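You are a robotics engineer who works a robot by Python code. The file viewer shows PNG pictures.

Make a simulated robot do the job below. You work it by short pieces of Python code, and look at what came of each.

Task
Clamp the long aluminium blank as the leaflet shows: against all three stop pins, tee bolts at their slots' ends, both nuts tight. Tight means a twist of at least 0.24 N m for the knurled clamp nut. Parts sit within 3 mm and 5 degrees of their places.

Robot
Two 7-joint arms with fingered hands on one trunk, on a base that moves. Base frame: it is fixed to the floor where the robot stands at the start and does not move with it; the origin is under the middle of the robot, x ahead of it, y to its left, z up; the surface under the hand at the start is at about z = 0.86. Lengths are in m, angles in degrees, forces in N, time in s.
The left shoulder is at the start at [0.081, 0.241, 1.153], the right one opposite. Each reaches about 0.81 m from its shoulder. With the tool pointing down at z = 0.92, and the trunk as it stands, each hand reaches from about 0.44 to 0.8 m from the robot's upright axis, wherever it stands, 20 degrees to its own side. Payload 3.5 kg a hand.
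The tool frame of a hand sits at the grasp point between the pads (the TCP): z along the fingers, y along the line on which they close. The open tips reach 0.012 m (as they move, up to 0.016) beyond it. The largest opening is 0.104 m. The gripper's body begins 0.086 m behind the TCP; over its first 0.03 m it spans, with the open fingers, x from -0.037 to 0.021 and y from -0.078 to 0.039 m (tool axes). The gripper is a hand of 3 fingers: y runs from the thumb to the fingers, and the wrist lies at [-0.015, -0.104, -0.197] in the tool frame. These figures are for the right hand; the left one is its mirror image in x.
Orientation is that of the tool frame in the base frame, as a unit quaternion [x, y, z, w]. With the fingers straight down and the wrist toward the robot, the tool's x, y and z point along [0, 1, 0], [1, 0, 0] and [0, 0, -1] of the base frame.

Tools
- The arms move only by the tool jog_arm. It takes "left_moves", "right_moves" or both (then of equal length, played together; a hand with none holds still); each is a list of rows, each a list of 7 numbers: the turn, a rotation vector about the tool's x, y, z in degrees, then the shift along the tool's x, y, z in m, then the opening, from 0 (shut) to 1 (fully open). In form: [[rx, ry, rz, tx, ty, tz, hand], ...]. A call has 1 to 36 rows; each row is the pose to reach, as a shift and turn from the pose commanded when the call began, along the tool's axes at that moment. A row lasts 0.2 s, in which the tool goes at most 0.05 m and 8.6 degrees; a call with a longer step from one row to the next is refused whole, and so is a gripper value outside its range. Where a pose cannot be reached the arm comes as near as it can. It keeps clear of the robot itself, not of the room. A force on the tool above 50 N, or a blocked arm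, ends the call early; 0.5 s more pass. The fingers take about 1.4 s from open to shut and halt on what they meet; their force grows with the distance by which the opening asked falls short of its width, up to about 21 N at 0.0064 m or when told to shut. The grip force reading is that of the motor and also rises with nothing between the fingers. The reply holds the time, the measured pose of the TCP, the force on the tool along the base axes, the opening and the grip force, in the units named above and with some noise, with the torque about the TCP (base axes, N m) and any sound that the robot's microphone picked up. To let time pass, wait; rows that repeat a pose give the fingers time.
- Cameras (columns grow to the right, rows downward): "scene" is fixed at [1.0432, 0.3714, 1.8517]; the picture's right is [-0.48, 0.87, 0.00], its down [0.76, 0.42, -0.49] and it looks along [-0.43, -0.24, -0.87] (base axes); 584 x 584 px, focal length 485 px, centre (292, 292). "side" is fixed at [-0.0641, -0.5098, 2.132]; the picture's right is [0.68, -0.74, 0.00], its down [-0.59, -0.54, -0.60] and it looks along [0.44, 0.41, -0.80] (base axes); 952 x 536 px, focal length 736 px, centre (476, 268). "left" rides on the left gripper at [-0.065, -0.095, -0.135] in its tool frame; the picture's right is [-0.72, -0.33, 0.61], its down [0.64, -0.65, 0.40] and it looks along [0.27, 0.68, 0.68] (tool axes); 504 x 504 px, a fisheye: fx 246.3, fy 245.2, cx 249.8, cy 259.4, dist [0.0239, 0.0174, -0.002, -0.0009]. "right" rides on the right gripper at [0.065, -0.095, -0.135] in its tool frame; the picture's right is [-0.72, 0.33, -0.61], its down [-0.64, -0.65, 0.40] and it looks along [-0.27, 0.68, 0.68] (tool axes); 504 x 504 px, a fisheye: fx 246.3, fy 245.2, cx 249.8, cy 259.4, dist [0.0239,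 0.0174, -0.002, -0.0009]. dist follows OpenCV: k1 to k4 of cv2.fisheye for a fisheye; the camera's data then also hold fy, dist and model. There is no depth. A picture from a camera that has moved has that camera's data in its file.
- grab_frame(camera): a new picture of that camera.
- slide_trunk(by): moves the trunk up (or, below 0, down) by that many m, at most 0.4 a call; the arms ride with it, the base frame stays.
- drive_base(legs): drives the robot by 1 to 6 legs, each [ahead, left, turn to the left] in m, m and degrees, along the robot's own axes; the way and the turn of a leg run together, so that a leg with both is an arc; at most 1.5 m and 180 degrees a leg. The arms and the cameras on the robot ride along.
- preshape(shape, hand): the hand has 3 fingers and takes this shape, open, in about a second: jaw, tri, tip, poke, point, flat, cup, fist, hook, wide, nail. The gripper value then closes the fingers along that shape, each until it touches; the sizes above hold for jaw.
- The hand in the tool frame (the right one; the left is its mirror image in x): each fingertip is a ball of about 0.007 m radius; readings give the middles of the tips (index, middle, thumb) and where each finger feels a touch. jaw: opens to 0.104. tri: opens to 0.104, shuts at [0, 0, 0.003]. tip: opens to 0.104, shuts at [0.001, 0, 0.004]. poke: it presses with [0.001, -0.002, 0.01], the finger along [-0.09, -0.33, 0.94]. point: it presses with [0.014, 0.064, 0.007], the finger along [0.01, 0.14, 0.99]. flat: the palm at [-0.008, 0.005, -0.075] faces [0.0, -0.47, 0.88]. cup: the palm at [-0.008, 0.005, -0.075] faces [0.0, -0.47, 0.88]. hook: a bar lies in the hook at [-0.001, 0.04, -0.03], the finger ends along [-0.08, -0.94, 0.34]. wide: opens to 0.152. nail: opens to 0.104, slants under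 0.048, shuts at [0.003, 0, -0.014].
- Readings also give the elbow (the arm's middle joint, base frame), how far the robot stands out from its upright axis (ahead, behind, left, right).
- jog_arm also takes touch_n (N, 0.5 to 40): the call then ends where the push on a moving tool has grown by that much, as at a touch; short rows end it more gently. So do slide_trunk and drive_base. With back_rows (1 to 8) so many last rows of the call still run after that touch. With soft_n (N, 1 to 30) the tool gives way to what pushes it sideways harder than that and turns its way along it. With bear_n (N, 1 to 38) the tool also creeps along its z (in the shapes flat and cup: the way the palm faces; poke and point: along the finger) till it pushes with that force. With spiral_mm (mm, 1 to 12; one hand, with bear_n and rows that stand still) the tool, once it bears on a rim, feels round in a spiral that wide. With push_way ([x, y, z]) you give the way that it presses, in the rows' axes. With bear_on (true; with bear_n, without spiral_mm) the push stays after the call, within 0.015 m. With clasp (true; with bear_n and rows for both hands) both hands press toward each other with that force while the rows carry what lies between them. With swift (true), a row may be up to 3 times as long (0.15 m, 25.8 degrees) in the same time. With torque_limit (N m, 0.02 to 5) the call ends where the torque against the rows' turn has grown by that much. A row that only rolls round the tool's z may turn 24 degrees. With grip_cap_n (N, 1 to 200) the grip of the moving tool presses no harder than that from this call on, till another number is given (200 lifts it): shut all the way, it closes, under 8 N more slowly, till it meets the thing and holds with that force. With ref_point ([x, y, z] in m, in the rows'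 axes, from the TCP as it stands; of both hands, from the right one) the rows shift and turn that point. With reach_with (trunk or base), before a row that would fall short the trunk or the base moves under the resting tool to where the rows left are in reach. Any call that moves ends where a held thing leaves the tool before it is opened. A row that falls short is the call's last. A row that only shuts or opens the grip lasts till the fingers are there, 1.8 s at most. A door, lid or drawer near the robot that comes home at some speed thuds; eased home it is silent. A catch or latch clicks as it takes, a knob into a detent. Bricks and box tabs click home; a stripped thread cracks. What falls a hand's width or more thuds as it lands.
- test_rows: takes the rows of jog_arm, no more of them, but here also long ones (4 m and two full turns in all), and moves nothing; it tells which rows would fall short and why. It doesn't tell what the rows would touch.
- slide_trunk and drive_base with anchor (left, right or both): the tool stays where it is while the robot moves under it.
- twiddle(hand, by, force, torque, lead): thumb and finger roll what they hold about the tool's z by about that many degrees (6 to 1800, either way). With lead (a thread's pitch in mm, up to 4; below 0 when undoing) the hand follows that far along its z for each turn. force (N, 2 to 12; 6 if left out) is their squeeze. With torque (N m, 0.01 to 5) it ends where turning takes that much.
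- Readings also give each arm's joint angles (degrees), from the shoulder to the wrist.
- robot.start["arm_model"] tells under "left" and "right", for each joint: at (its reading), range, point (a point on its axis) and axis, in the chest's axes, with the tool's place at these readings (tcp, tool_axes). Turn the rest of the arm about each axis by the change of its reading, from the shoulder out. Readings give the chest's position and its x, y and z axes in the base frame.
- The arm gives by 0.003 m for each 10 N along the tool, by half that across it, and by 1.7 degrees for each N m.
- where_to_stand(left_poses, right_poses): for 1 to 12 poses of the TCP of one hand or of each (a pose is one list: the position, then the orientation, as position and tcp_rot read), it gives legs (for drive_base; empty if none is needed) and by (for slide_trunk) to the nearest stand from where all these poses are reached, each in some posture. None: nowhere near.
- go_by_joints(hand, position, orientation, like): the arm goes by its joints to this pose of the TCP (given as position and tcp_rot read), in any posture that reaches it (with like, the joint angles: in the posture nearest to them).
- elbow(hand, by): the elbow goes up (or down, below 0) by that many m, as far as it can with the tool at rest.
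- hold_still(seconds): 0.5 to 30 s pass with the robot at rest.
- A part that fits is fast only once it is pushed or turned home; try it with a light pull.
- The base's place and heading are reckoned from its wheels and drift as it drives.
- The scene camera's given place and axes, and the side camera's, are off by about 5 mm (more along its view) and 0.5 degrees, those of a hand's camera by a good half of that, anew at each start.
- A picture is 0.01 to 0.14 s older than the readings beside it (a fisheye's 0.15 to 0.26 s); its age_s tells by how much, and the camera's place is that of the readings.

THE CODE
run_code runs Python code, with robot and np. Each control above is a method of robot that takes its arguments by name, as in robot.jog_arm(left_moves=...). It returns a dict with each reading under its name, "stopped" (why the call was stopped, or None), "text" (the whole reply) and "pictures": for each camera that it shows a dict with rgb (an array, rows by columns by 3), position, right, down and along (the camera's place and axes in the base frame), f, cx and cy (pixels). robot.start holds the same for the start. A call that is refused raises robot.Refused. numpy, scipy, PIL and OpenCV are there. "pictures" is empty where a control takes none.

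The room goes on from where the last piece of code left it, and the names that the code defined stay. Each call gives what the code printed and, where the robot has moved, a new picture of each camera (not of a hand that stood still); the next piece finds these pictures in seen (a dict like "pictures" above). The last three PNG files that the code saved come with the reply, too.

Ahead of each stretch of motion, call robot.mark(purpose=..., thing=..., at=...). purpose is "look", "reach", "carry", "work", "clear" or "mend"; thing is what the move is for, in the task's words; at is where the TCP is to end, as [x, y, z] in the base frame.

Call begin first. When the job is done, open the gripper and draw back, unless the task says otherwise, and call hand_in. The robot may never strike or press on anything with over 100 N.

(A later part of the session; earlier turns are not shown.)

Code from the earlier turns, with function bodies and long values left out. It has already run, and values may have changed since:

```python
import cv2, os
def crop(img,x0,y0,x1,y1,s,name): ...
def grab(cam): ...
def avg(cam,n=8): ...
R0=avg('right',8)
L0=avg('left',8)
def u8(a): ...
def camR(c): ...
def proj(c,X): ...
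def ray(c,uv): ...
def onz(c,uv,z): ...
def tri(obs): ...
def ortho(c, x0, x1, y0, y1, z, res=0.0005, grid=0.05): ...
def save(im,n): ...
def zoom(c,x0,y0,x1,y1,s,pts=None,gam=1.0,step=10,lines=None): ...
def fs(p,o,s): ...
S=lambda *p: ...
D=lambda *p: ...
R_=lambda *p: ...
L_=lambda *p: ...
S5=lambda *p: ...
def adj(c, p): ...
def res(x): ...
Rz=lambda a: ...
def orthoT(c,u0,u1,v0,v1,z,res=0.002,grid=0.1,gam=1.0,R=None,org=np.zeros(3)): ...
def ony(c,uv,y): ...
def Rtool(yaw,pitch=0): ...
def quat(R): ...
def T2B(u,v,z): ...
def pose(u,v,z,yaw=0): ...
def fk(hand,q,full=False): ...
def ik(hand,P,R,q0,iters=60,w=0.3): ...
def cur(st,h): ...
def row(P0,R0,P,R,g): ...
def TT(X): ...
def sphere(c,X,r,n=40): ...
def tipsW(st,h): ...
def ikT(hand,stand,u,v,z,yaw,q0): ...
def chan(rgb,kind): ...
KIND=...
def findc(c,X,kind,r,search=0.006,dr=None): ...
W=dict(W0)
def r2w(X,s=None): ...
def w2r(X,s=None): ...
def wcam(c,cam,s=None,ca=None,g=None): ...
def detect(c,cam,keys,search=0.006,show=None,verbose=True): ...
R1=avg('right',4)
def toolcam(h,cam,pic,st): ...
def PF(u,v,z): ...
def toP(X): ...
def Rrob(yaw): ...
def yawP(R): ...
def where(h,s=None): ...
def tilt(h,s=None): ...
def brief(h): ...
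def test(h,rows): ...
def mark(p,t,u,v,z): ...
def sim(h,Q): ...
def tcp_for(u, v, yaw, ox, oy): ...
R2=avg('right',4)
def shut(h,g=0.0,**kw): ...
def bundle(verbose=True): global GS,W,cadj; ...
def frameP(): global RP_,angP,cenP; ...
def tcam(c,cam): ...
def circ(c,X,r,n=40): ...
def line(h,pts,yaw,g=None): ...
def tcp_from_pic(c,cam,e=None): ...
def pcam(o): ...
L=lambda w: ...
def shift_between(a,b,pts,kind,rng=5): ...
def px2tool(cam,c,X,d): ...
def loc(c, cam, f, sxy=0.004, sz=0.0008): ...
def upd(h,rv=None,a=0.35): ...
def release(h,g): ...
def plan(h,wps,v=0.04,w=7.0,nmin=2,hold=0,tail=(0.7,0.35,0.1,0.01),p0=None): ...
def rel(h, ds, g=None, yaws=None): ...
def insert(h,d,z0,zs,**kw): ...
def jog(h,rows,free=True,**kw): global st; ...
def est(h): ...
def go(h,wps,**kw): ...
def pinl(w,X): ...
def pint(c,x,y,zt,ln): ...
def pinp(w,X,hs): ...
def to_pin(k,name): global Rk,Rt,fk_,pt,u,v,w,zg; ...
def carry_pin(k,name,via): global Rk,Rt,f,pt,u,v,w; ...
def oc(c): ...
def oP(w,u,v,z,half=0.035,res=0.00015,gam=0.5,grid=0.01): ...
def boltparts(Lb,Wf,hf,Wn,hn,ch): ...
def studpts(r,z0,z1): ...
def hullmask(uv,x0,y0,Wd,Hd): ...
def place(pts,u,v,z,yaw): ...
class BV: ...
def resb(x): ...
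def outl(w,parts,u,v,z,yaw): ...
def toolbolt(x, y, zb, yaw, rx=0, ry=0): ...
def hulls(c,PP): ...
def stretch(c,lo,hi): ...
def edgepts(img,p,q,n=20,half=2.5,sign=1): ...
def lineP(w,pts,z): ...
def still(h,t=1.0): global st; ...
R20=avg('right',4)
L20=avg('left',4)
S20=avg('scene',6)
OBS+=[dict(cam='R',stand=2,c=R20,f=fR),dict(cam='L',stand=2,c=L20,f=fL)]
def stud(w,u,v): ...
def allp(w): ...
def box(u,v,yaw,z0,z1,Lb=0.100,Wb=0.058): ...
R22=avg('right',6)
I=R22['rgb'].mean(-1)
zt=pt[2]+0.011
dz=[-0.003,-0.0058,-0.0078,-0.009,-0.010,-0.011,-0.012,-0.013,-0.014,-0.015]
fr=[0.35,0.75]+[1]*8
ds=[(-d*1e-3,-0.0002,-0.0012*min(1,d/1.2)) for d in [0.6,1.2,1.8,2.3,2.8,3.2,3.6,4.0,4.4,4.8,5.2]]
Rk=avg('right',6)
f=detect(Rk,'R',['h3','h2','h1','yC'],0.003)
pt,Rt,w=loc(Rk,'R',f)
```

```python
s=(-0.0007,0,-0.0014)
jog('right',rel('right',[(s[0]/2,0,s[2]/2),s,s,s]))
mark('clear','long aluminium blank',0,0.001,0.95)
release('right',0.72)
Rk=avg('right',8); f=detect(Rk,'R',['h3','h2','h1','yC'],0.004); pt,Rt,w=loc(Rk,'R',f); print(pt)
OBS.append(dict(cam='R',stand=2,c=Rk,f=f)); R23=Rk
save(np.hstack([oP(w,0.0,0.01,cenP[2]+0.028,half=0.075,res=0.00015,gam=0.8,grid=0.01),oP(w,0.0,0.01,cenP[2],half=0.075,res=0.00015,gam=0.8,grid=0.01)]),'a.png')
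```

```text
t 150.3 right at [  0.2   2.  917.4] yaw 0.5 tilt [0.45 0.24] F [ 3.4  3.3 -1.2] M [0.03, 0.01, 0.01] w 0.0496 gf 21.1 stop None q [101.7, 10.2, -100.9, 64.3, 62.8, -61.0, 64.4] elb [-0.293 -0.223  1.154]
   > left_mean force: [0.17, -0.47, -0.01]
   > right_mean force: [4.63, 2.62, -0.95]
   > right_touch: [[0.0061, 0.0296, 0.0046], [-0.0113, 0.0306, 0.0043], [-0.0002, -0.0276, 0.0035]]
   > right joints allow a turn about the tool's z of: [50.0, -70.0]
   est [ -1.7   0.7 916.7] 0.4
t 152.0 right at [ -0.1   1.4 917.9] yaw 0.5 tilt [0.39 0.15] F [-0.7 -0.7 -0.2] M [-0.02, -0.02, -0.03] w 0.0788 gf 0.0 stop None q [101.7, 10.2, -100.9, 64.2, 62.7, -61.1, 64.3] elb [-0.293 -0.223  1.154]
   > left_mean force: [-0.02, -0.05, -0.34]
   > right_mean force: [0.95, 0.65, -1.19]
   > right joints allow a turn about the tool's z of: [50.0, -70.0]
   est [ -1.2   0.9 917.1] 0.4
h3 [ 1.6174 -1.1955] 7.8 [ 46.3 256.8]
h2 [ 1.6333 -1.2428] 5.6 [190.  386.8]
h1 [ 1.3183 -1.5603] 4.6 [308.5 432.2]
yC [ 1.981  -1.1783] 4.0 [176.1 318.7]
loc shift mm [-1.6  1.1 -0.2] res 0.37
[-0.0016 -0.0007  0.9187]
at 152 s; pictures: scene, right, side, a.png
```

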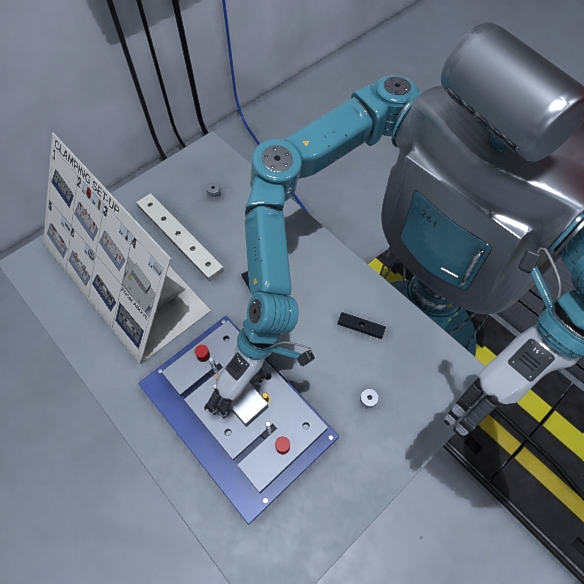

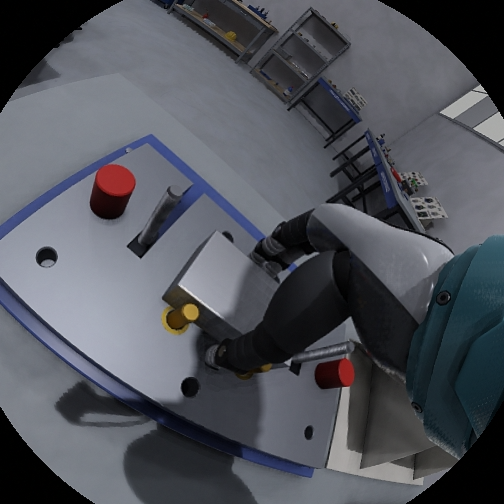

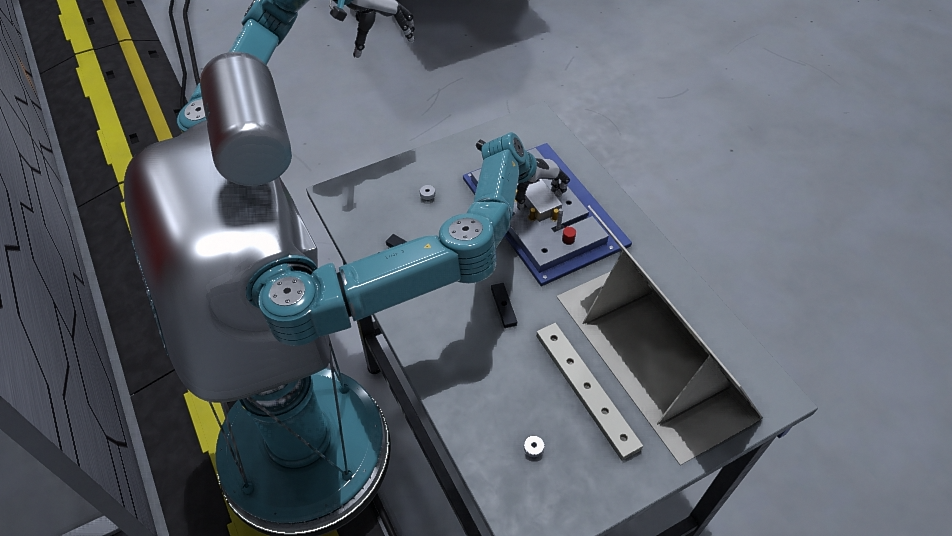

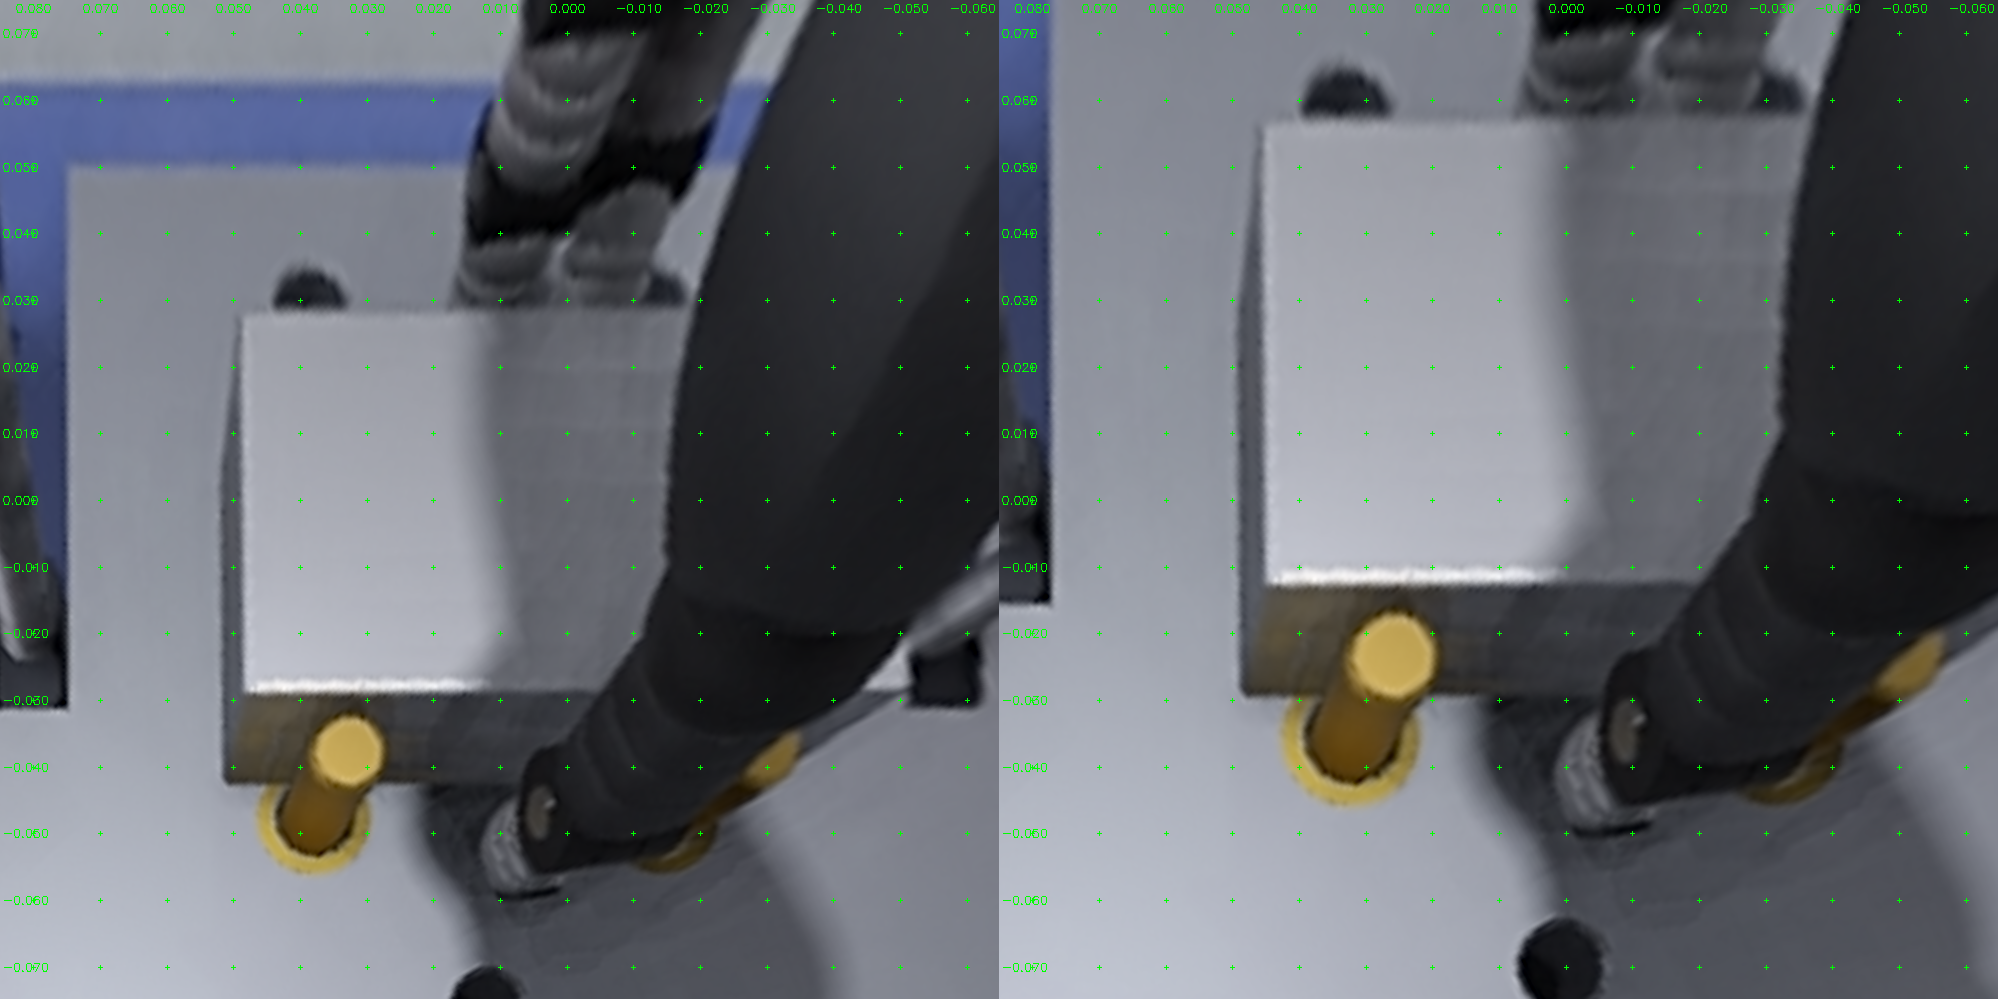

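```python
bundle()
def strapfit(w,u,v,a,z,half=2.5):
    I=w['rgb'].mean(-1); out=[]
    for (x0,y0,x1,y1) in [(-.04,.0125,.04,.0125),(-.04,-.0125,.04,-.0125)]:
        P=place(np.array([[x0,y0,0],[x1,y1,0.]]),u,v,z,a); uv=proj(w,P); out.append(lineP(w,edgepts(I,uv[0],uv[1],sign=0,half=half,n=30),z))
    return out
sR=toP(W['strapR']); sL=toP(W['strapL']); print(sR,sL)
for c in (R0,R1): print('R',strapfit(oc(c),sR[0],sR[1],76.4,0.8735,1.5))
print('S',strapfit(wcam(S20,'S'),sR[0],sR[1],76.4,0.8735,1.2))
print('L1',strapfit(oc(R1),sL[0],sL[1],117.5,0.8735,1.5)); print('L0',strapfit(oc(L0),sL[0],sL[1],117.5,0.8735,1.5)); print('S',strapfit(wcam(S20,'S'),sL[0],sL[1],117.5,0.8735,1.2))
save(np.hstack([oP(oc(R2),sR[0],sR[1],0.8735,half=0.06,res=0.00015,gam=0.7,grid=0.01),oP(oc(R1),sL[0],sL[1],0.8735,half=0.06,res=0.00015,gam=0.7,grid=0.01)]),'a.png')
```

```text
rms px [0.13, 0.13, 0.17, 0.12, 0.15, 0.1, 0.18, 0.15, 0.08, 0.09, 0.11, 0.05, 0.06, 0.08, 0.09, 0.11, 0.25, 0.1, 0.09, 0.07, 0.09, 0.06, 0.15, 0.09, 0.14, 0.05, 0.16, 0.13]
R [-0.0007  0.0015 -0.0053  0.002  -0.0013 -0.0048] L [ 0.0017  0.0014  0.0005 -0.0014  0.0008  0.0036] {0: array([0., 0., 0.]), 1: array([0.0007, 0.0039, 0.0054]), 2: array([0.0017, 0.0054, 0.0051])} -18.781705634755962 [0.8437 0.146  0.9   ]
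pic errs mm [array([ 3.3, -1.4,  1.1, -0.4, -0.3, -0.6]), array([ 0.2, -0.6,  0. , -0.6, -0.1, -0.2]), array([ 0.5, -0.6, -0.1, -0.2, -0.3, -0.1]), array([-0.8,  0.1, -0.5,  0.1,  1. ,  0. ])]
[-0.1939 -0.1867  0.8744] [-0.307   0.0401  0.8734]
R [(array([-206.72, -184.93,  873.5 ]), 77.51, 0.95), (array([-180.49, -190.78,  873.5 ]), 76.45, 0.32)]
R [(array([-205.78, -183.11,  873.5 ]), 76.42, 0.21), (array([-180.35, -189.52,  873.5 ]), 76.61, 0.21)]
S [(array([-206.65, -183.35,  873.5 ]), 76.64, 0.16), (array([-179.27, -189.65,  873.5 ]), 76.45, 0.04)]
L1 [(array([-318.54,   34.39,  873.5 ]), 116.83, 0.64), (array([-294.32,   46.91,  873.5 ]), 116.76, 0.48)]
L0 [(array([-318.94,   33.55,  873.5 ]), 117.15, 0.2), (array([-295.2 ,   46.02,  873.5 ]), 117.17, 0.17)]
S [(array([-319.77,   33.63,  873.5 ]), 117.27, 0.22), (array([-295.78,   46.13,  873.5 ]), 116.97, 0.29)]
at 152 s; pictures: a.png
```

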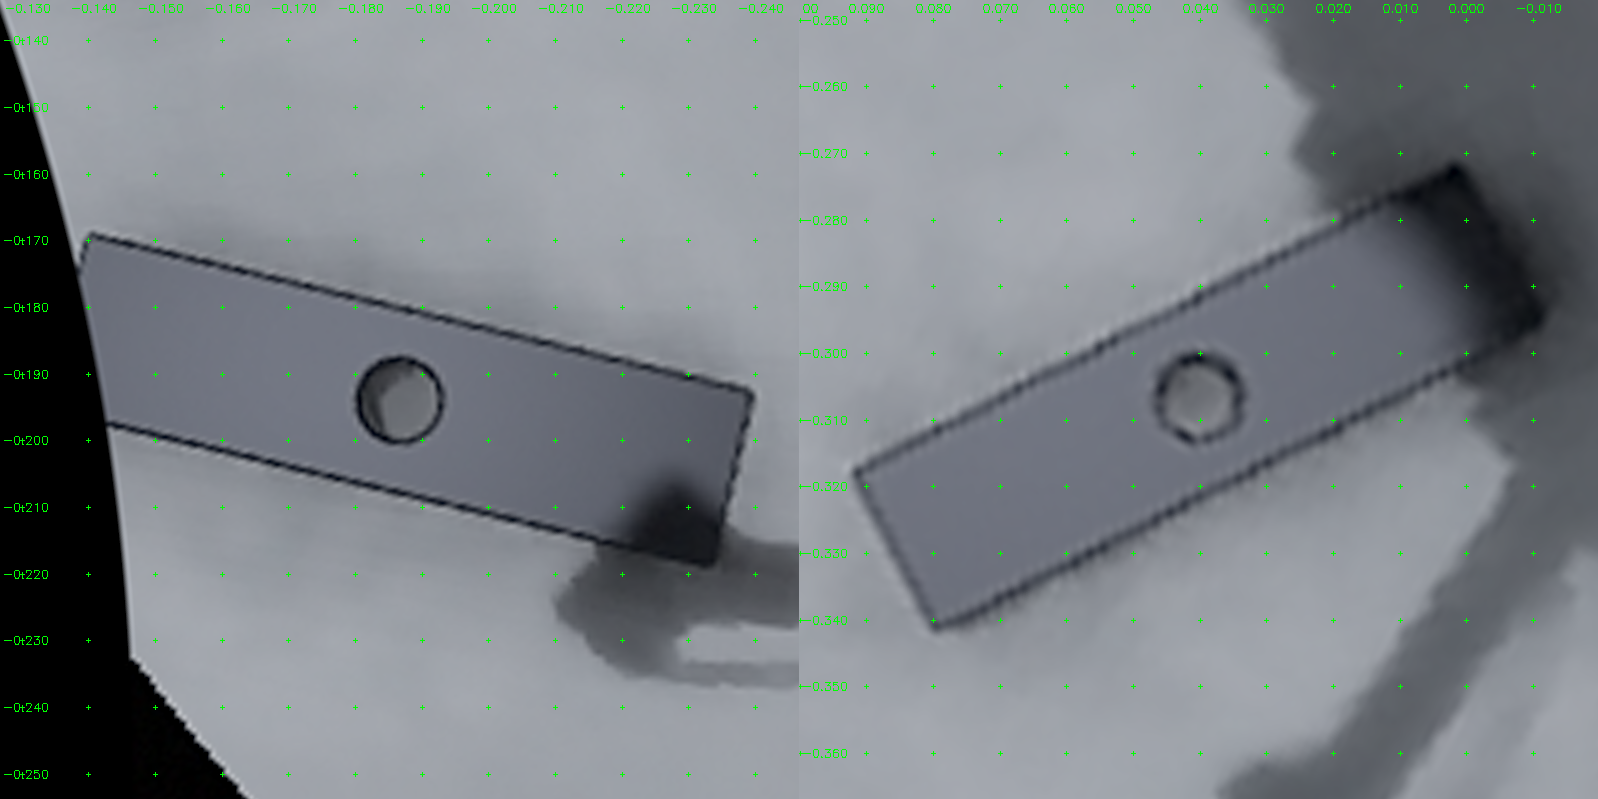

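```python
print(where('right'), where('left')) if True else None
```

```text
(array([-0.0008,  0.0017,  0.9179]), np.float64(0.5233337334309454)) (array([-0.2124,  0.3013,  1.2009]), np.float64(0.11098723046873715))
at 152 s; pictures: none, as the robot has not moved
```

```python
S=avg('scene',8); D=avg('side',8); L=avg('left',4); Rr=avg('right',4)
save(zoom(S,0,0,584,584,2),'a.png')
save(zoom(D,200,100,800,536,2),'b.png')
save(np.hstack([zoom(L,0,0,504,504,1.8),zoom(Rr,0,0,504,504,1.8)]),'c.png')
print({k:np.round(toP(W[k]),4) for k in W})
```

```text
{'redR': array([-0.0002, -0.1237,  0.8999]), 'redL': array([-0.0001,  0.1237,  0.9   ]), 'yA': array([ 0.0084, -0.056 ,  0.9   ]), 'yB': array([-0.0347, -0.032 ,  0.9   ]), 'yC': array([-0.035,  0.032,  0.9  ]), 'h1': array([-0.0596, -0.1234,  0.8991]), 'h2': array([-0.0698,  0.0003,  0.8994]), 'h3': array([-0.0599,  0.1238,  0.8991]), 'h4': array([ 0.0601, -0.0312,  0.8991]), 'h5': array([0.06  , 0.0326, 0.8991]), 'nutL': array([-0.1975,  0.1661,  0.8818]), 'nutR': array([-0.3004, -0.4861,  0.8817]), 'strapL': array([-0.307 ,  0.0401,  0.8734]), 'strapR': array([-0.1939, -0.1867,  0.8744]), 'boltL': array([-0.1535, -0.0156,  0.9442]), 'boltR': array([-0.2578, -0.6324,  0.9425]), 'post1': array([-0.1488, -0.3093,  0.9084]), 'post2': array([-0.149 , -0.3695,  0.9078]), 'pin1': array([-0.1489, -0.4296,  0.9104]), 'pin2': array([-0.1491, -0.4893,  0.9103]), 'pin3': array([-0.1485, -0.5489,  0.91  ]), 'scr1': array([-0.0843, -0.1694,  0.8749]), 'scr2': array([-0.0852,  0.1696,  0.8756]), 'scr3': array([ 0.0853, -0.1686,  0.8748]), 'rk1': array([-0.1493, -0.3099,  0.8788]), 'rk2': array([-0.1492, -0.3697,  0.8792]), 'rk3': array([-0.1491, -0.43  ,  0.8791]), 'rk4': array([-0.1489, -0.4897,  0.8793]), 'postL': array([0.0002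, 0.1241, 0.928 ])}
at 152 s; pictures: a.png, b.png, c.png
```

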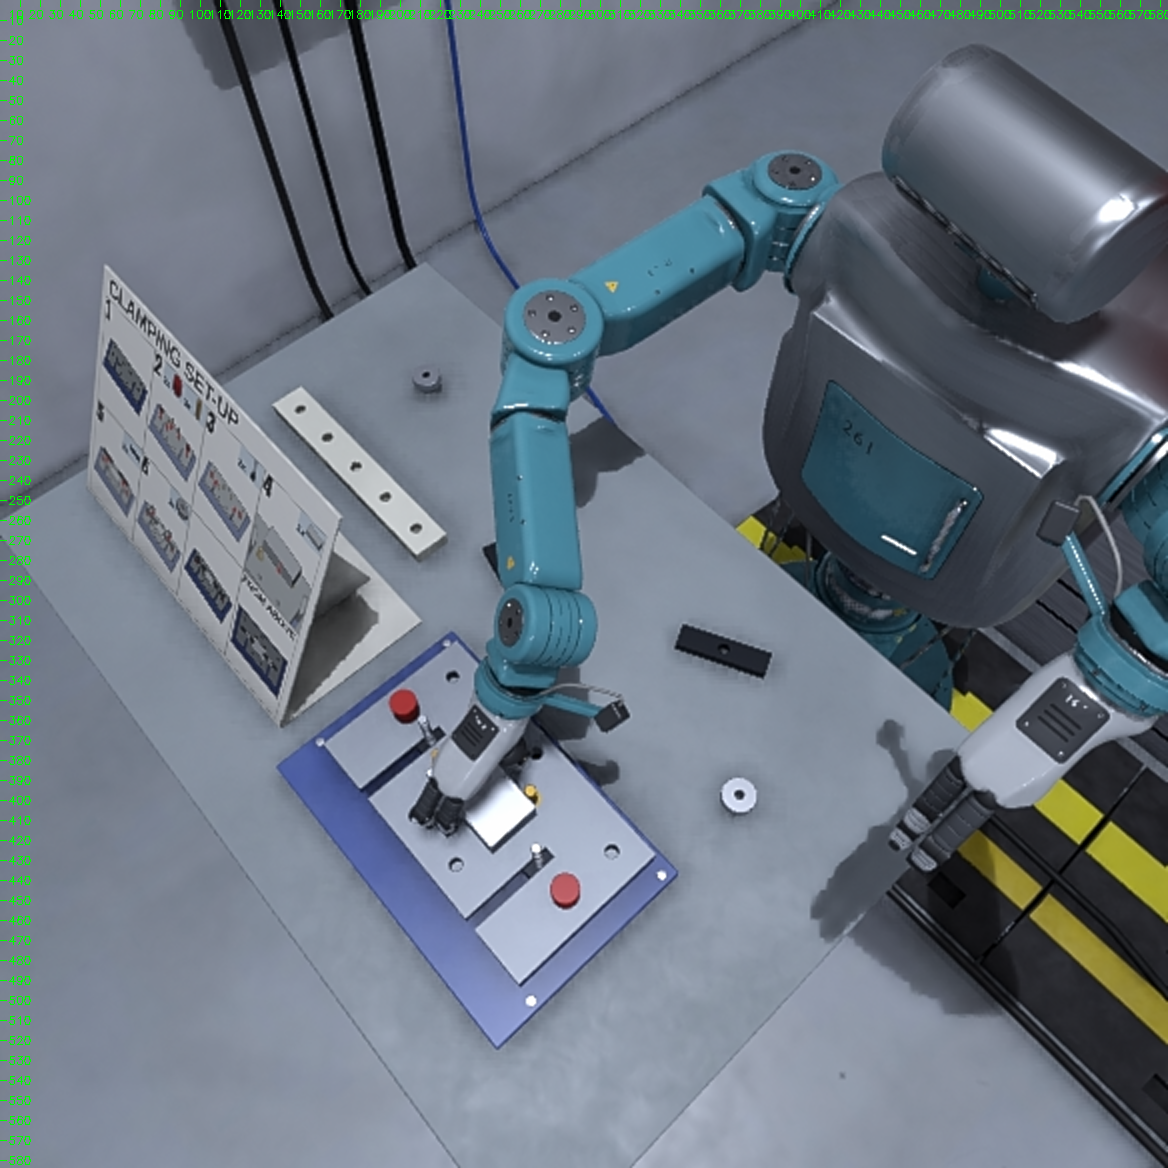

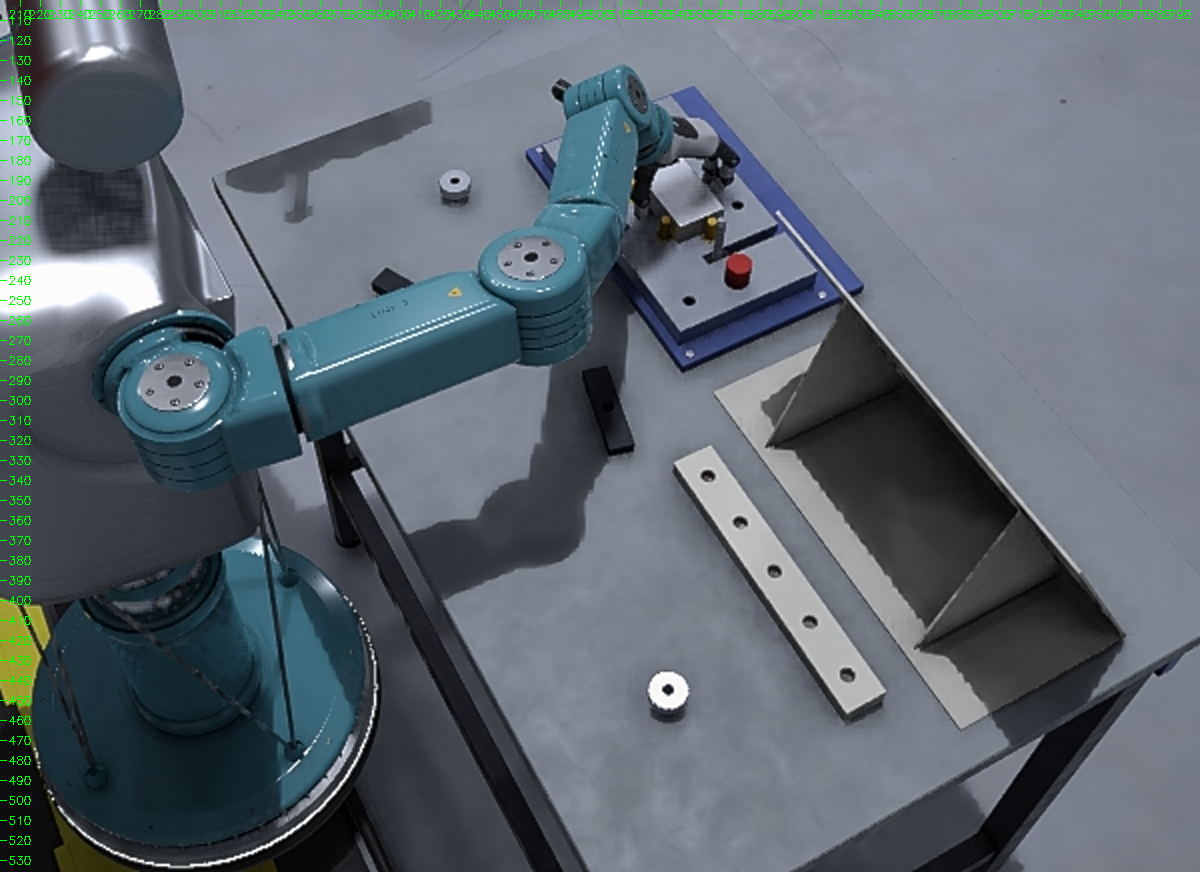

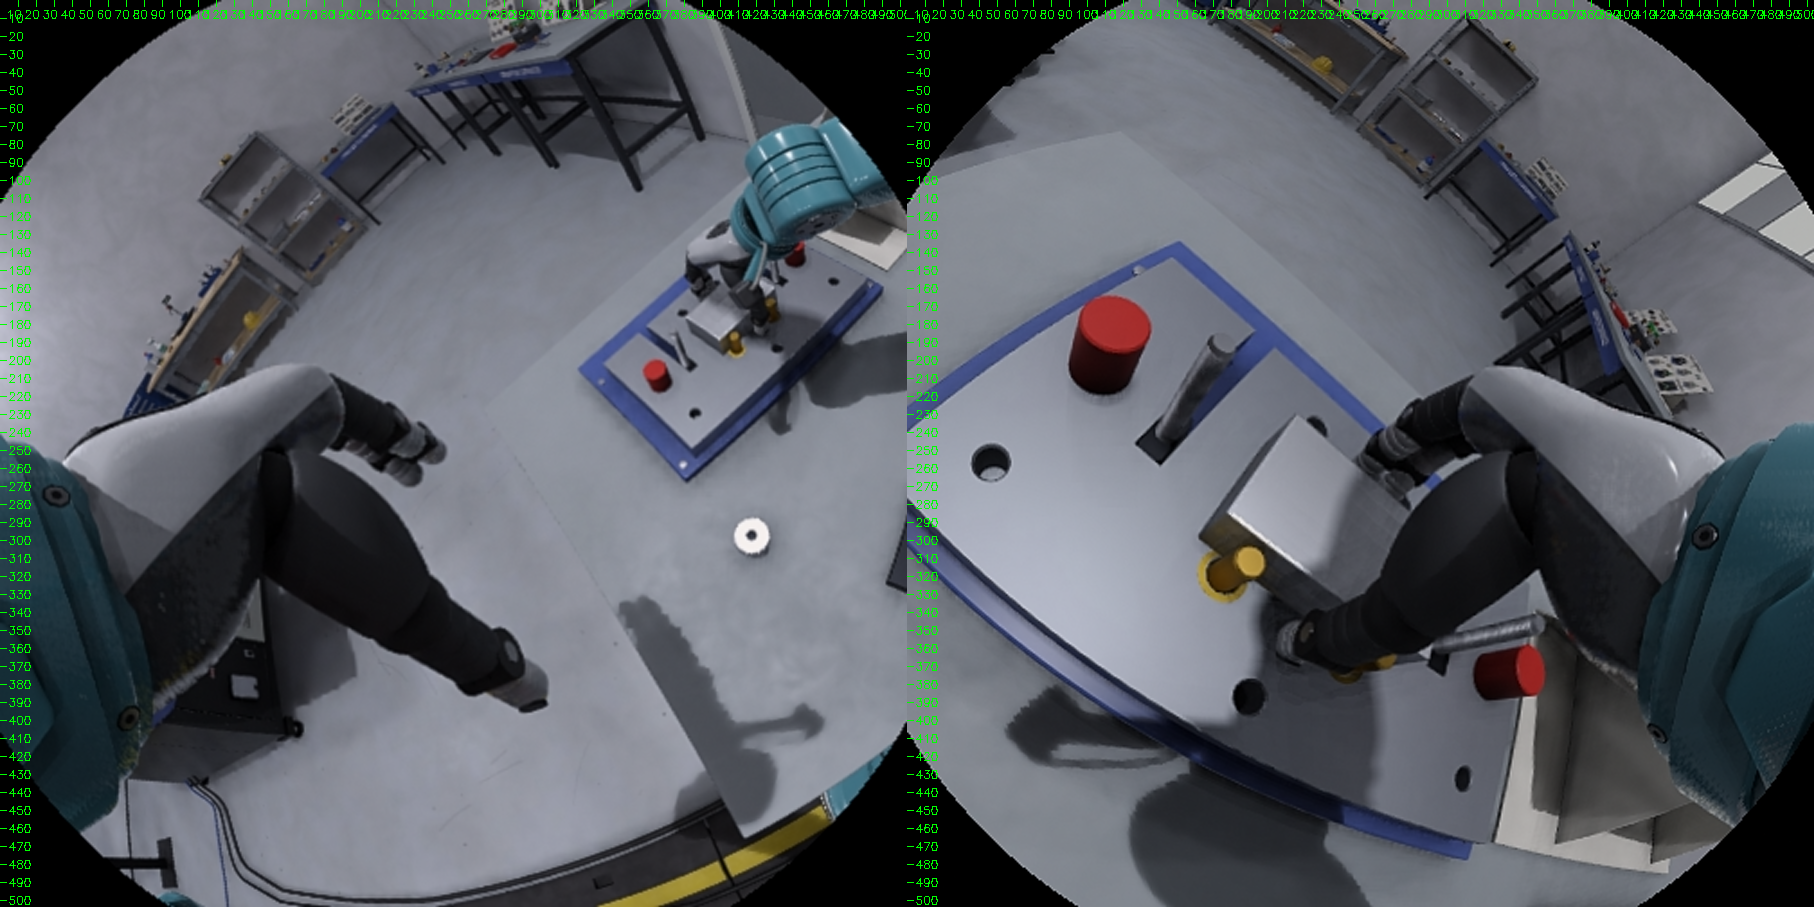

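```python
h='right'
wps=[(-0.001,0.001,0.935,0.4,0.72),(-0.012,-0.001,0.957,0,0.72),(-0.09,-0.025,0.963,-4,0.62),(-0.17,-0.135,0.935,-11,0.47),(-0.1939,-0.1867,0.897,-13.5,0.45)]
rows,Q=plan(h,wps,p0=est(h),tail=(0.7,0.45,0.25,0.1,0.01),hold=2)
print(Q.round(3)); test(h,rows); sim(h,Q[::3])
```

```text
[[ -0.001   0.001   0.934   0.404   0.72 ]
 [ -0.018  -0.002   0.958  -0.234   0.718]
 [ -0.054  -0.011   0.962  -1.979   0.675]
 [ -0.09   -0.025   0.963  -3.995   0.62 ]
 [ -0.118  -0.05    0.96   -6.128   0.569]
 [ -0.14   -0.081   0.953  -8.034   0.523]
 [ -0.158  -0.113   0.943  -9.802   0.487]
 [ -0.175  -0.144   0.931 -11.487   0.465]
 [ -0.185  -0.164   0.916 -12.496   0.455]
 [ -0.19   -0.177   0.906 -13.069   0.451]
 [ -0.193  -0.184   0.9   -13.37    0.45 ]
 [ -0.194  -0.186   0.897 -13.488   0.45 ]
 [ -0.194  -0.187   0.897 -13.5     0.45 ]]
15 rows: every row is in reach
[102.  10. -99.  64.  63. -63.  62.] 0.0 elb [-0.294 -0.22   1.159] wr [-0.105 -0.015  1.131] 0.523
[108.  23. -98.  96.  60. -77.  82.] 0.0 elb [-0.309 -0.287  1.186] wr [-0.195 -0.033  1.16 ] 0.432
[ 107.   41. -101.  119.   55.  -82.   92.] 0.0 elb [-0.352 -0.373  1.177] wr [-0.263 -0.11   1.14 ] 0.343
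[ 103.   55. -104.  128.   47.  -80.   94.] 0.0 elb [-0.397 -0.423  1.154] wr [-0.295 -0.168  1.103] 0.306
[ 100.   57. -103.  129.   45.  -80.   93.] 0.0 elb [-0.406 -0.43   1.146] wr [-0.299 -0.177  1.094] 0.303
at 152 s; pictures: scene, side
```

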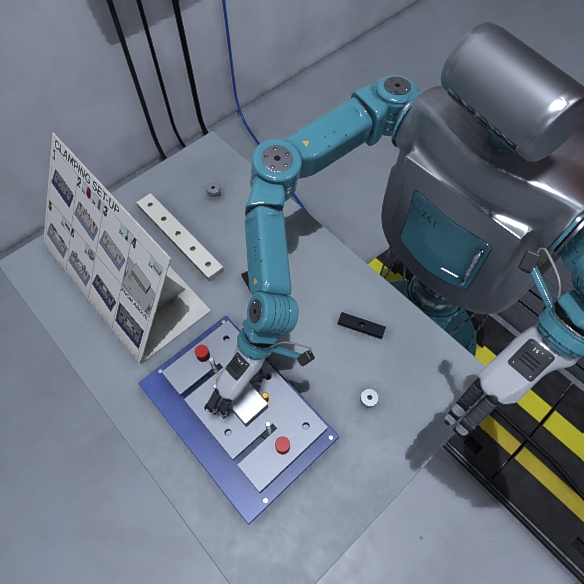

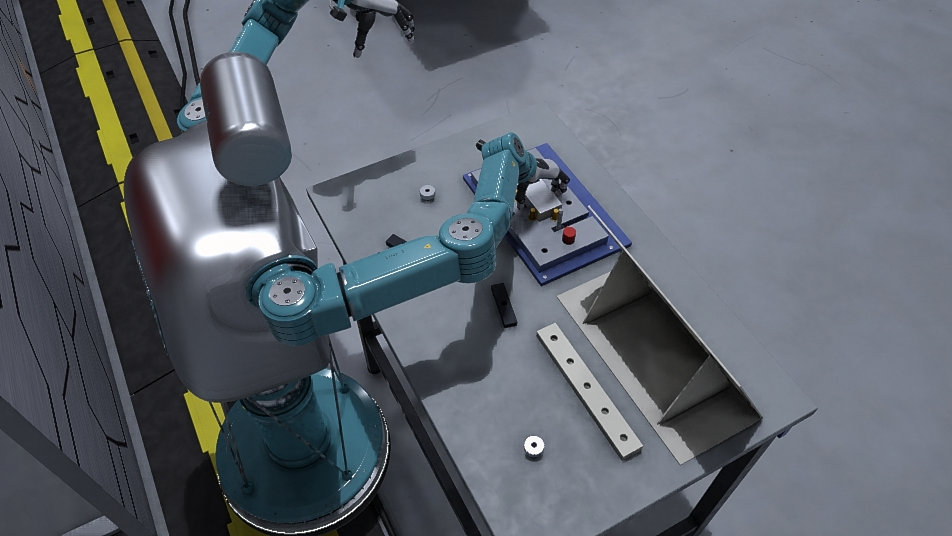

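```python
mark('reach','clamp strap (right)',-0.1939,-0.1867,0.873)
wps=[(-0.001,0.001,0.944,0.4,0.72),(-0.015,-0.001,0.962,0,0.72),(-0.09,-0.025,0.966,-4,0.62),(-0.17,-0.135,0.935,-11,0.47),(-0.1939,-0.1867,0.897,-13.5,0.45)]
go(h,wps,v=0.036,tail=(0.7,0.45,0.25,0.1,0.01),hold=2)
Rr=avg('right',6); S=avg('scene',10); D=avg('side',10)
wR=wcam(Rr,'R')
save(np.hstack([zoom(Rr,130,180,370,420,4),cv2.resize(oP(wR,-0.1939,-0.1867,0.8735,half=0.065,res=0.00015),(960,960))]),'a.png')
save(np.hstack([oP(wcam(S,'S'),0,0,0.928,half=0.1,res=0.00022,gam=0.8),oP(wcam(D,'D'),0,0,0.928,half=0.1,res=0.00022,gam=0.8)]),'b.png')
```

```text
16 rows: every row is in reach
t 155.2 right at [-194.4 -188.3  897.1] yaw -14.1 tilt [-0.25  0.07] F [0.3 0.2 0.6] M [0.02, 0.04, 0.02] w 0.0469 gf 0.0 stop None q [106.0, 55.7, -109.3, 129.1, 46.0, -78.1, 96.2] elb [-0.401 -0.429  1.165]
   > left_mean force: [-0.52, 0.52, -0.25]
   > right_mean force: [-0.1, -0.13, -0.1]
   > right joints allow a turn about the tool's z of: [90.0, -240.0]
   est [-194.2 -187.6  897.1] -13.7
at 155 s; pictures: scene, right, side, a.png, b.png
```

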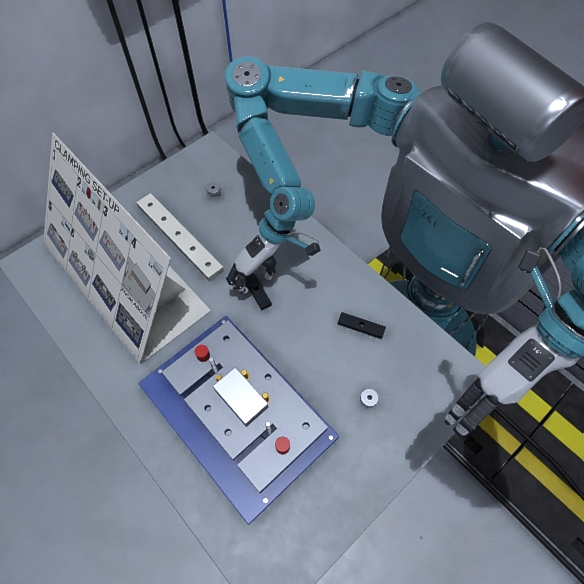

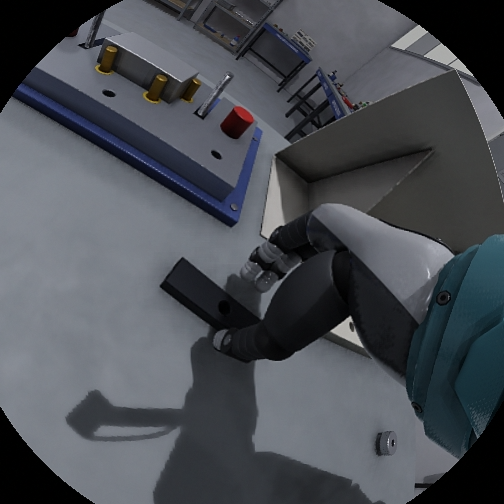

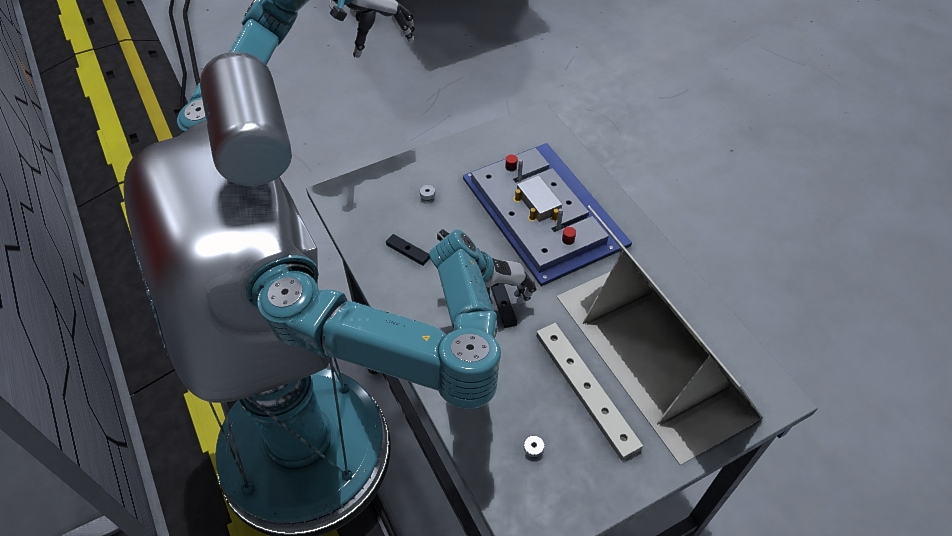

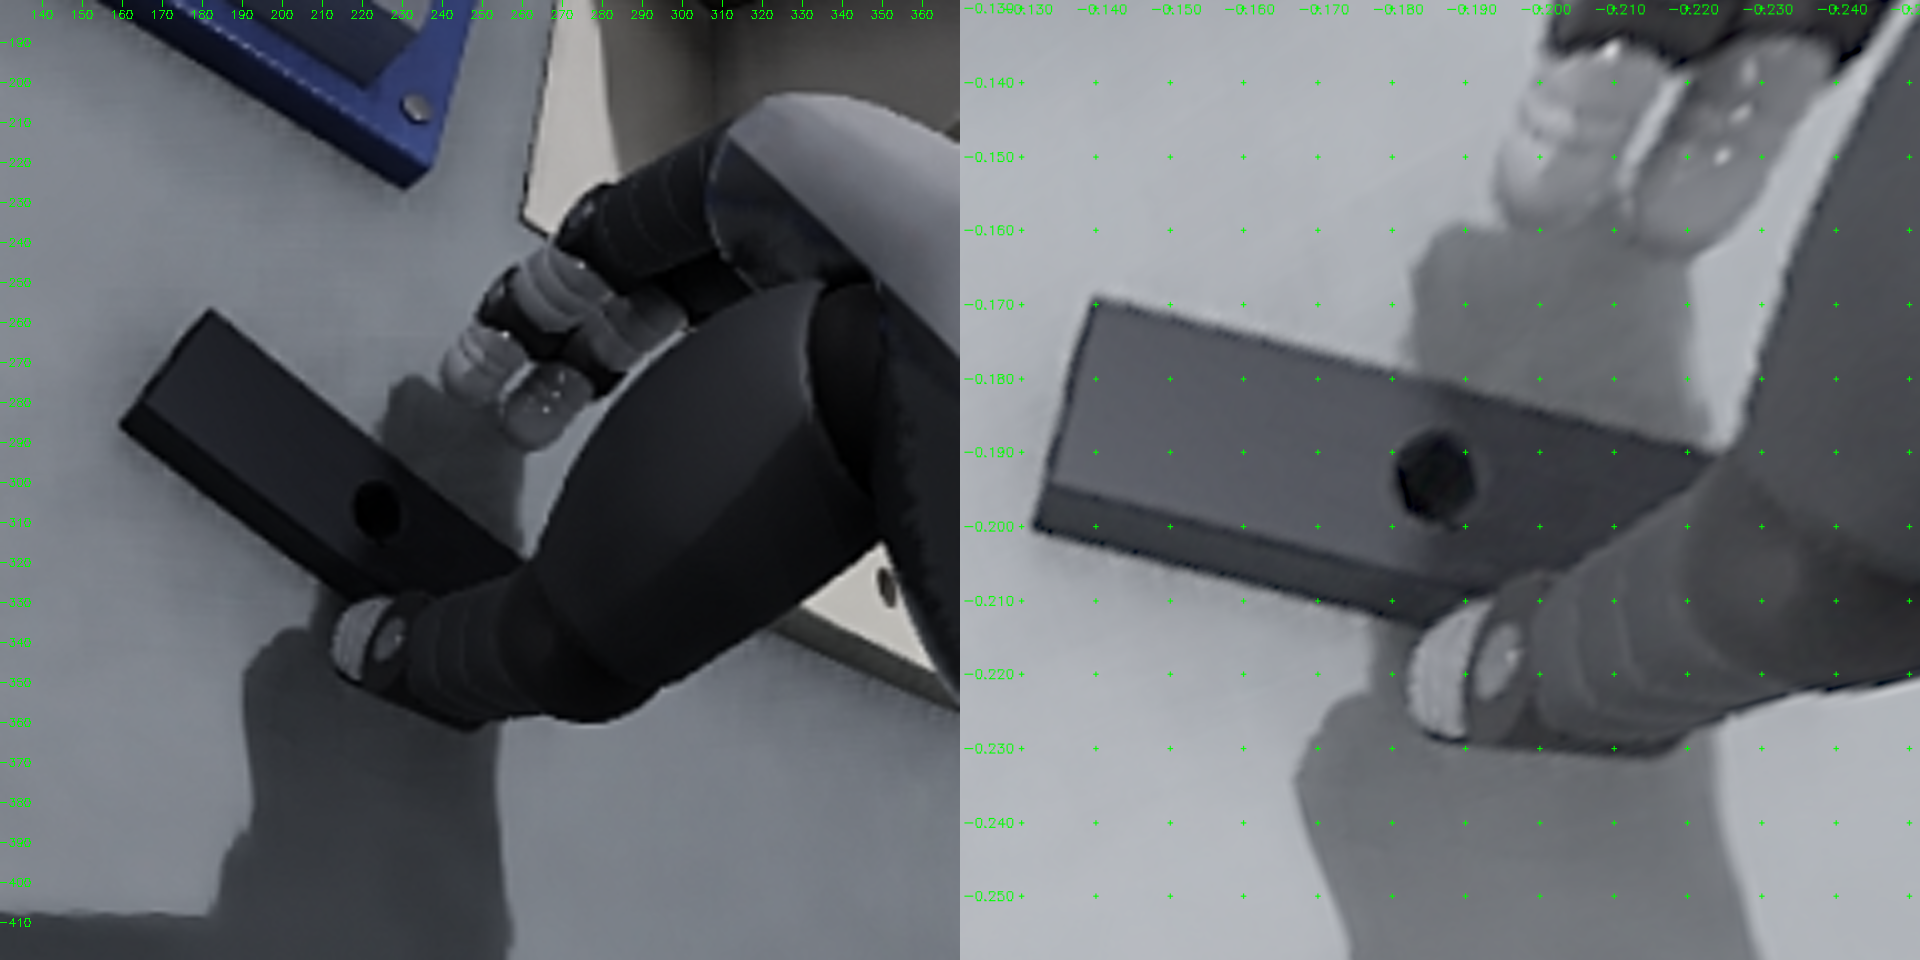

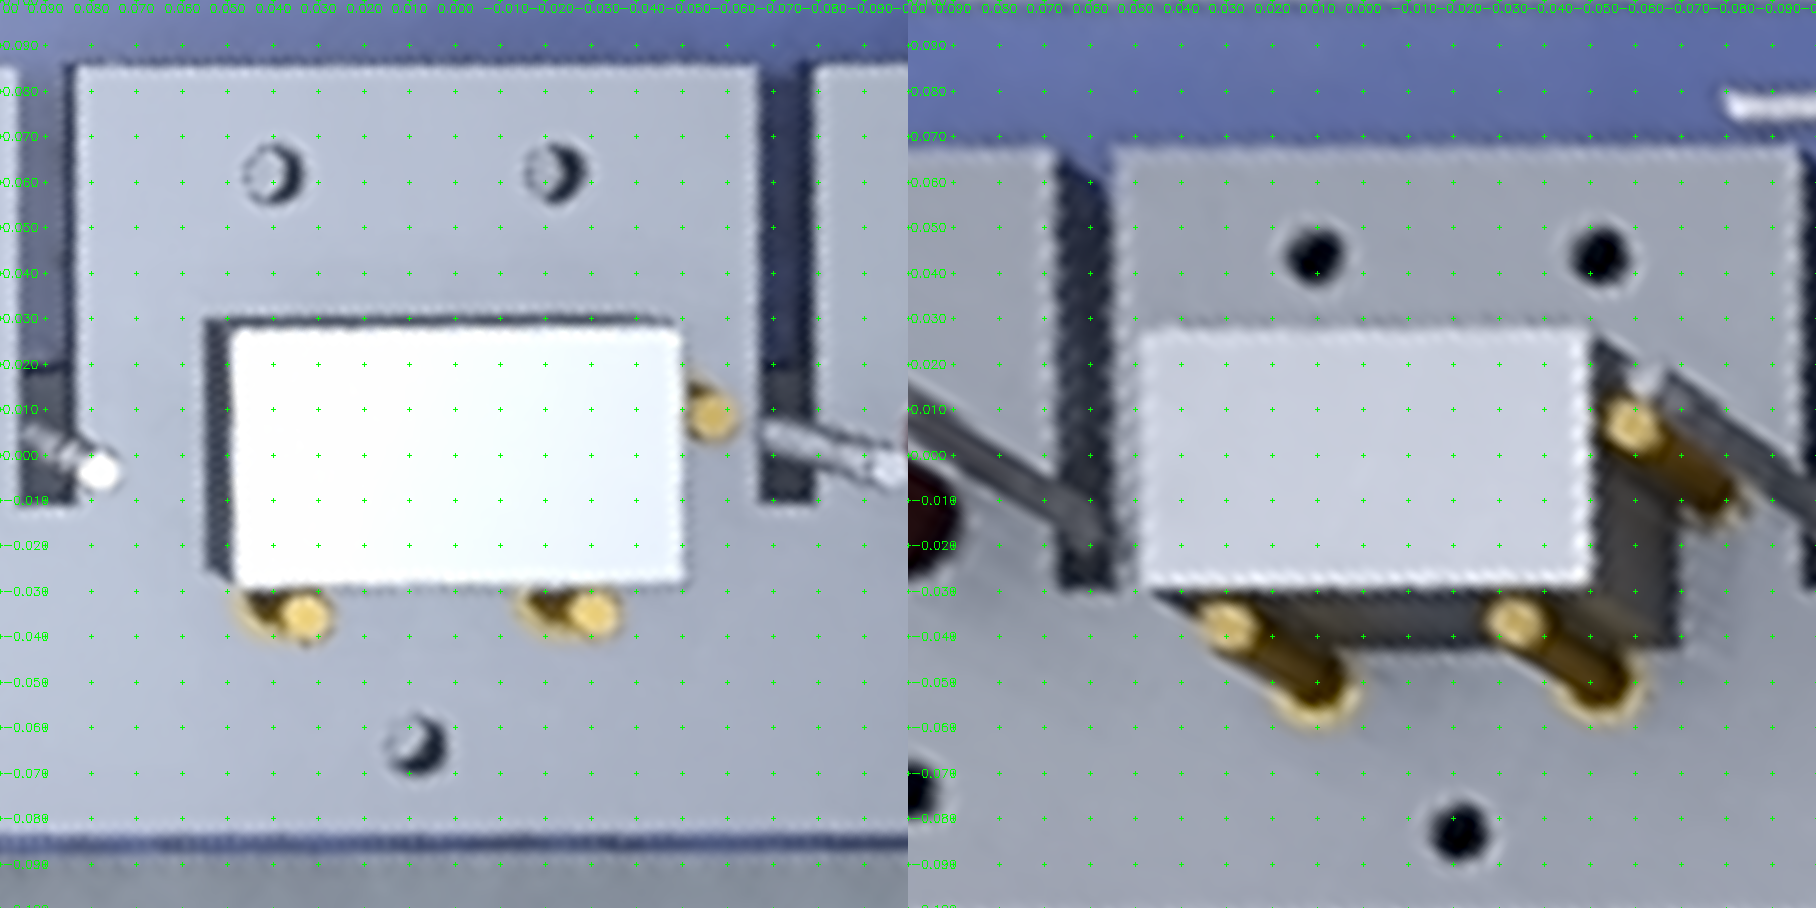

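```python
def edge(w,a,b,z,half=2.5,n=30,I=None,sign=0):
    I=w['rgb'].mean(-1) if I is None else I
    uv=proj(w,np.array([PF(*a,z),PF(*b,z)])); return lineP(w,edgepts(I,uv[0],uv[1],sign=sign,half=half,n=n),z)
S=avg('scene',20); D=avg('side',20)
for nm,w in (('S',wcam(S,'S')),('D',wcam(D,'D'))):
    print(nm)
    for a,b in [((-0.029,-0.045),(-0.029,0.045)),((0.029,-0.045),(0.029,0.045)),((-0.025,-0.05),(0.025,-0.05)),((-0.025,0.05),(0.025,0.05))]:
        print('  ',a,b,edge(w,a,b,0.928,half=2))
print('strap far',edge(wR,(-0.1695,-0.142),(-0.189,-0.218),0.8735,half=3))
print('strap near bottom',edge(wR,(-0.1945,-0.136),(-0.2045,-0.175),0.861,half=2))
save(zoom(Rr,80,20,260,150,10,gam=0.7),'a.png')
```

```text
S
   (-0.029, -0.045) (-0.029, 0.045) (array([-28.56,   0.5 , 928.  ]), 90.43, 0.49)
   (0.029, -0.045) (0.029, 0.045) (array([ 28.05,   0.5 , 928.  ]), 90.34, 0.11)
   (-0.025, -0.05) (0.025, -0.05) (array([  0.14, -49.92, 928.  ]), 0.11, 0.24)
   (-0.025, 0.05) (0.025, 0.05) (array([  0.14,  48.98, 928.  ]), 0.76, 0.19)
D
   (-0.029, -0.045) (-0.029, 0.045) (array([-29.05,  -0.44, 928.  ]), 90.44, 0.12)
   (0.029, -0.045) (0.029, 0.045) (array([ 27.69,  -0.84, 928.  ]), 90.17, 0.16)
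   (-0.025, -0.05) (0.025, -0.05) (array([ -0.07, -50.01, 928.  ]), 0.77, 0.28)
   (-0.025, 0.05) (0.025, 0.05) (array([  0.89,  53.7 , 928.  ]), 4.64, 1.56)
strap far (array([-178.4 , -179.05,  873.5 ]), -104.31, 0.17)
strap near bottom (array([-200.34, -154.97,  861.  ]), -104.03, 0.09)
at 155 s; pictures: a.png
```

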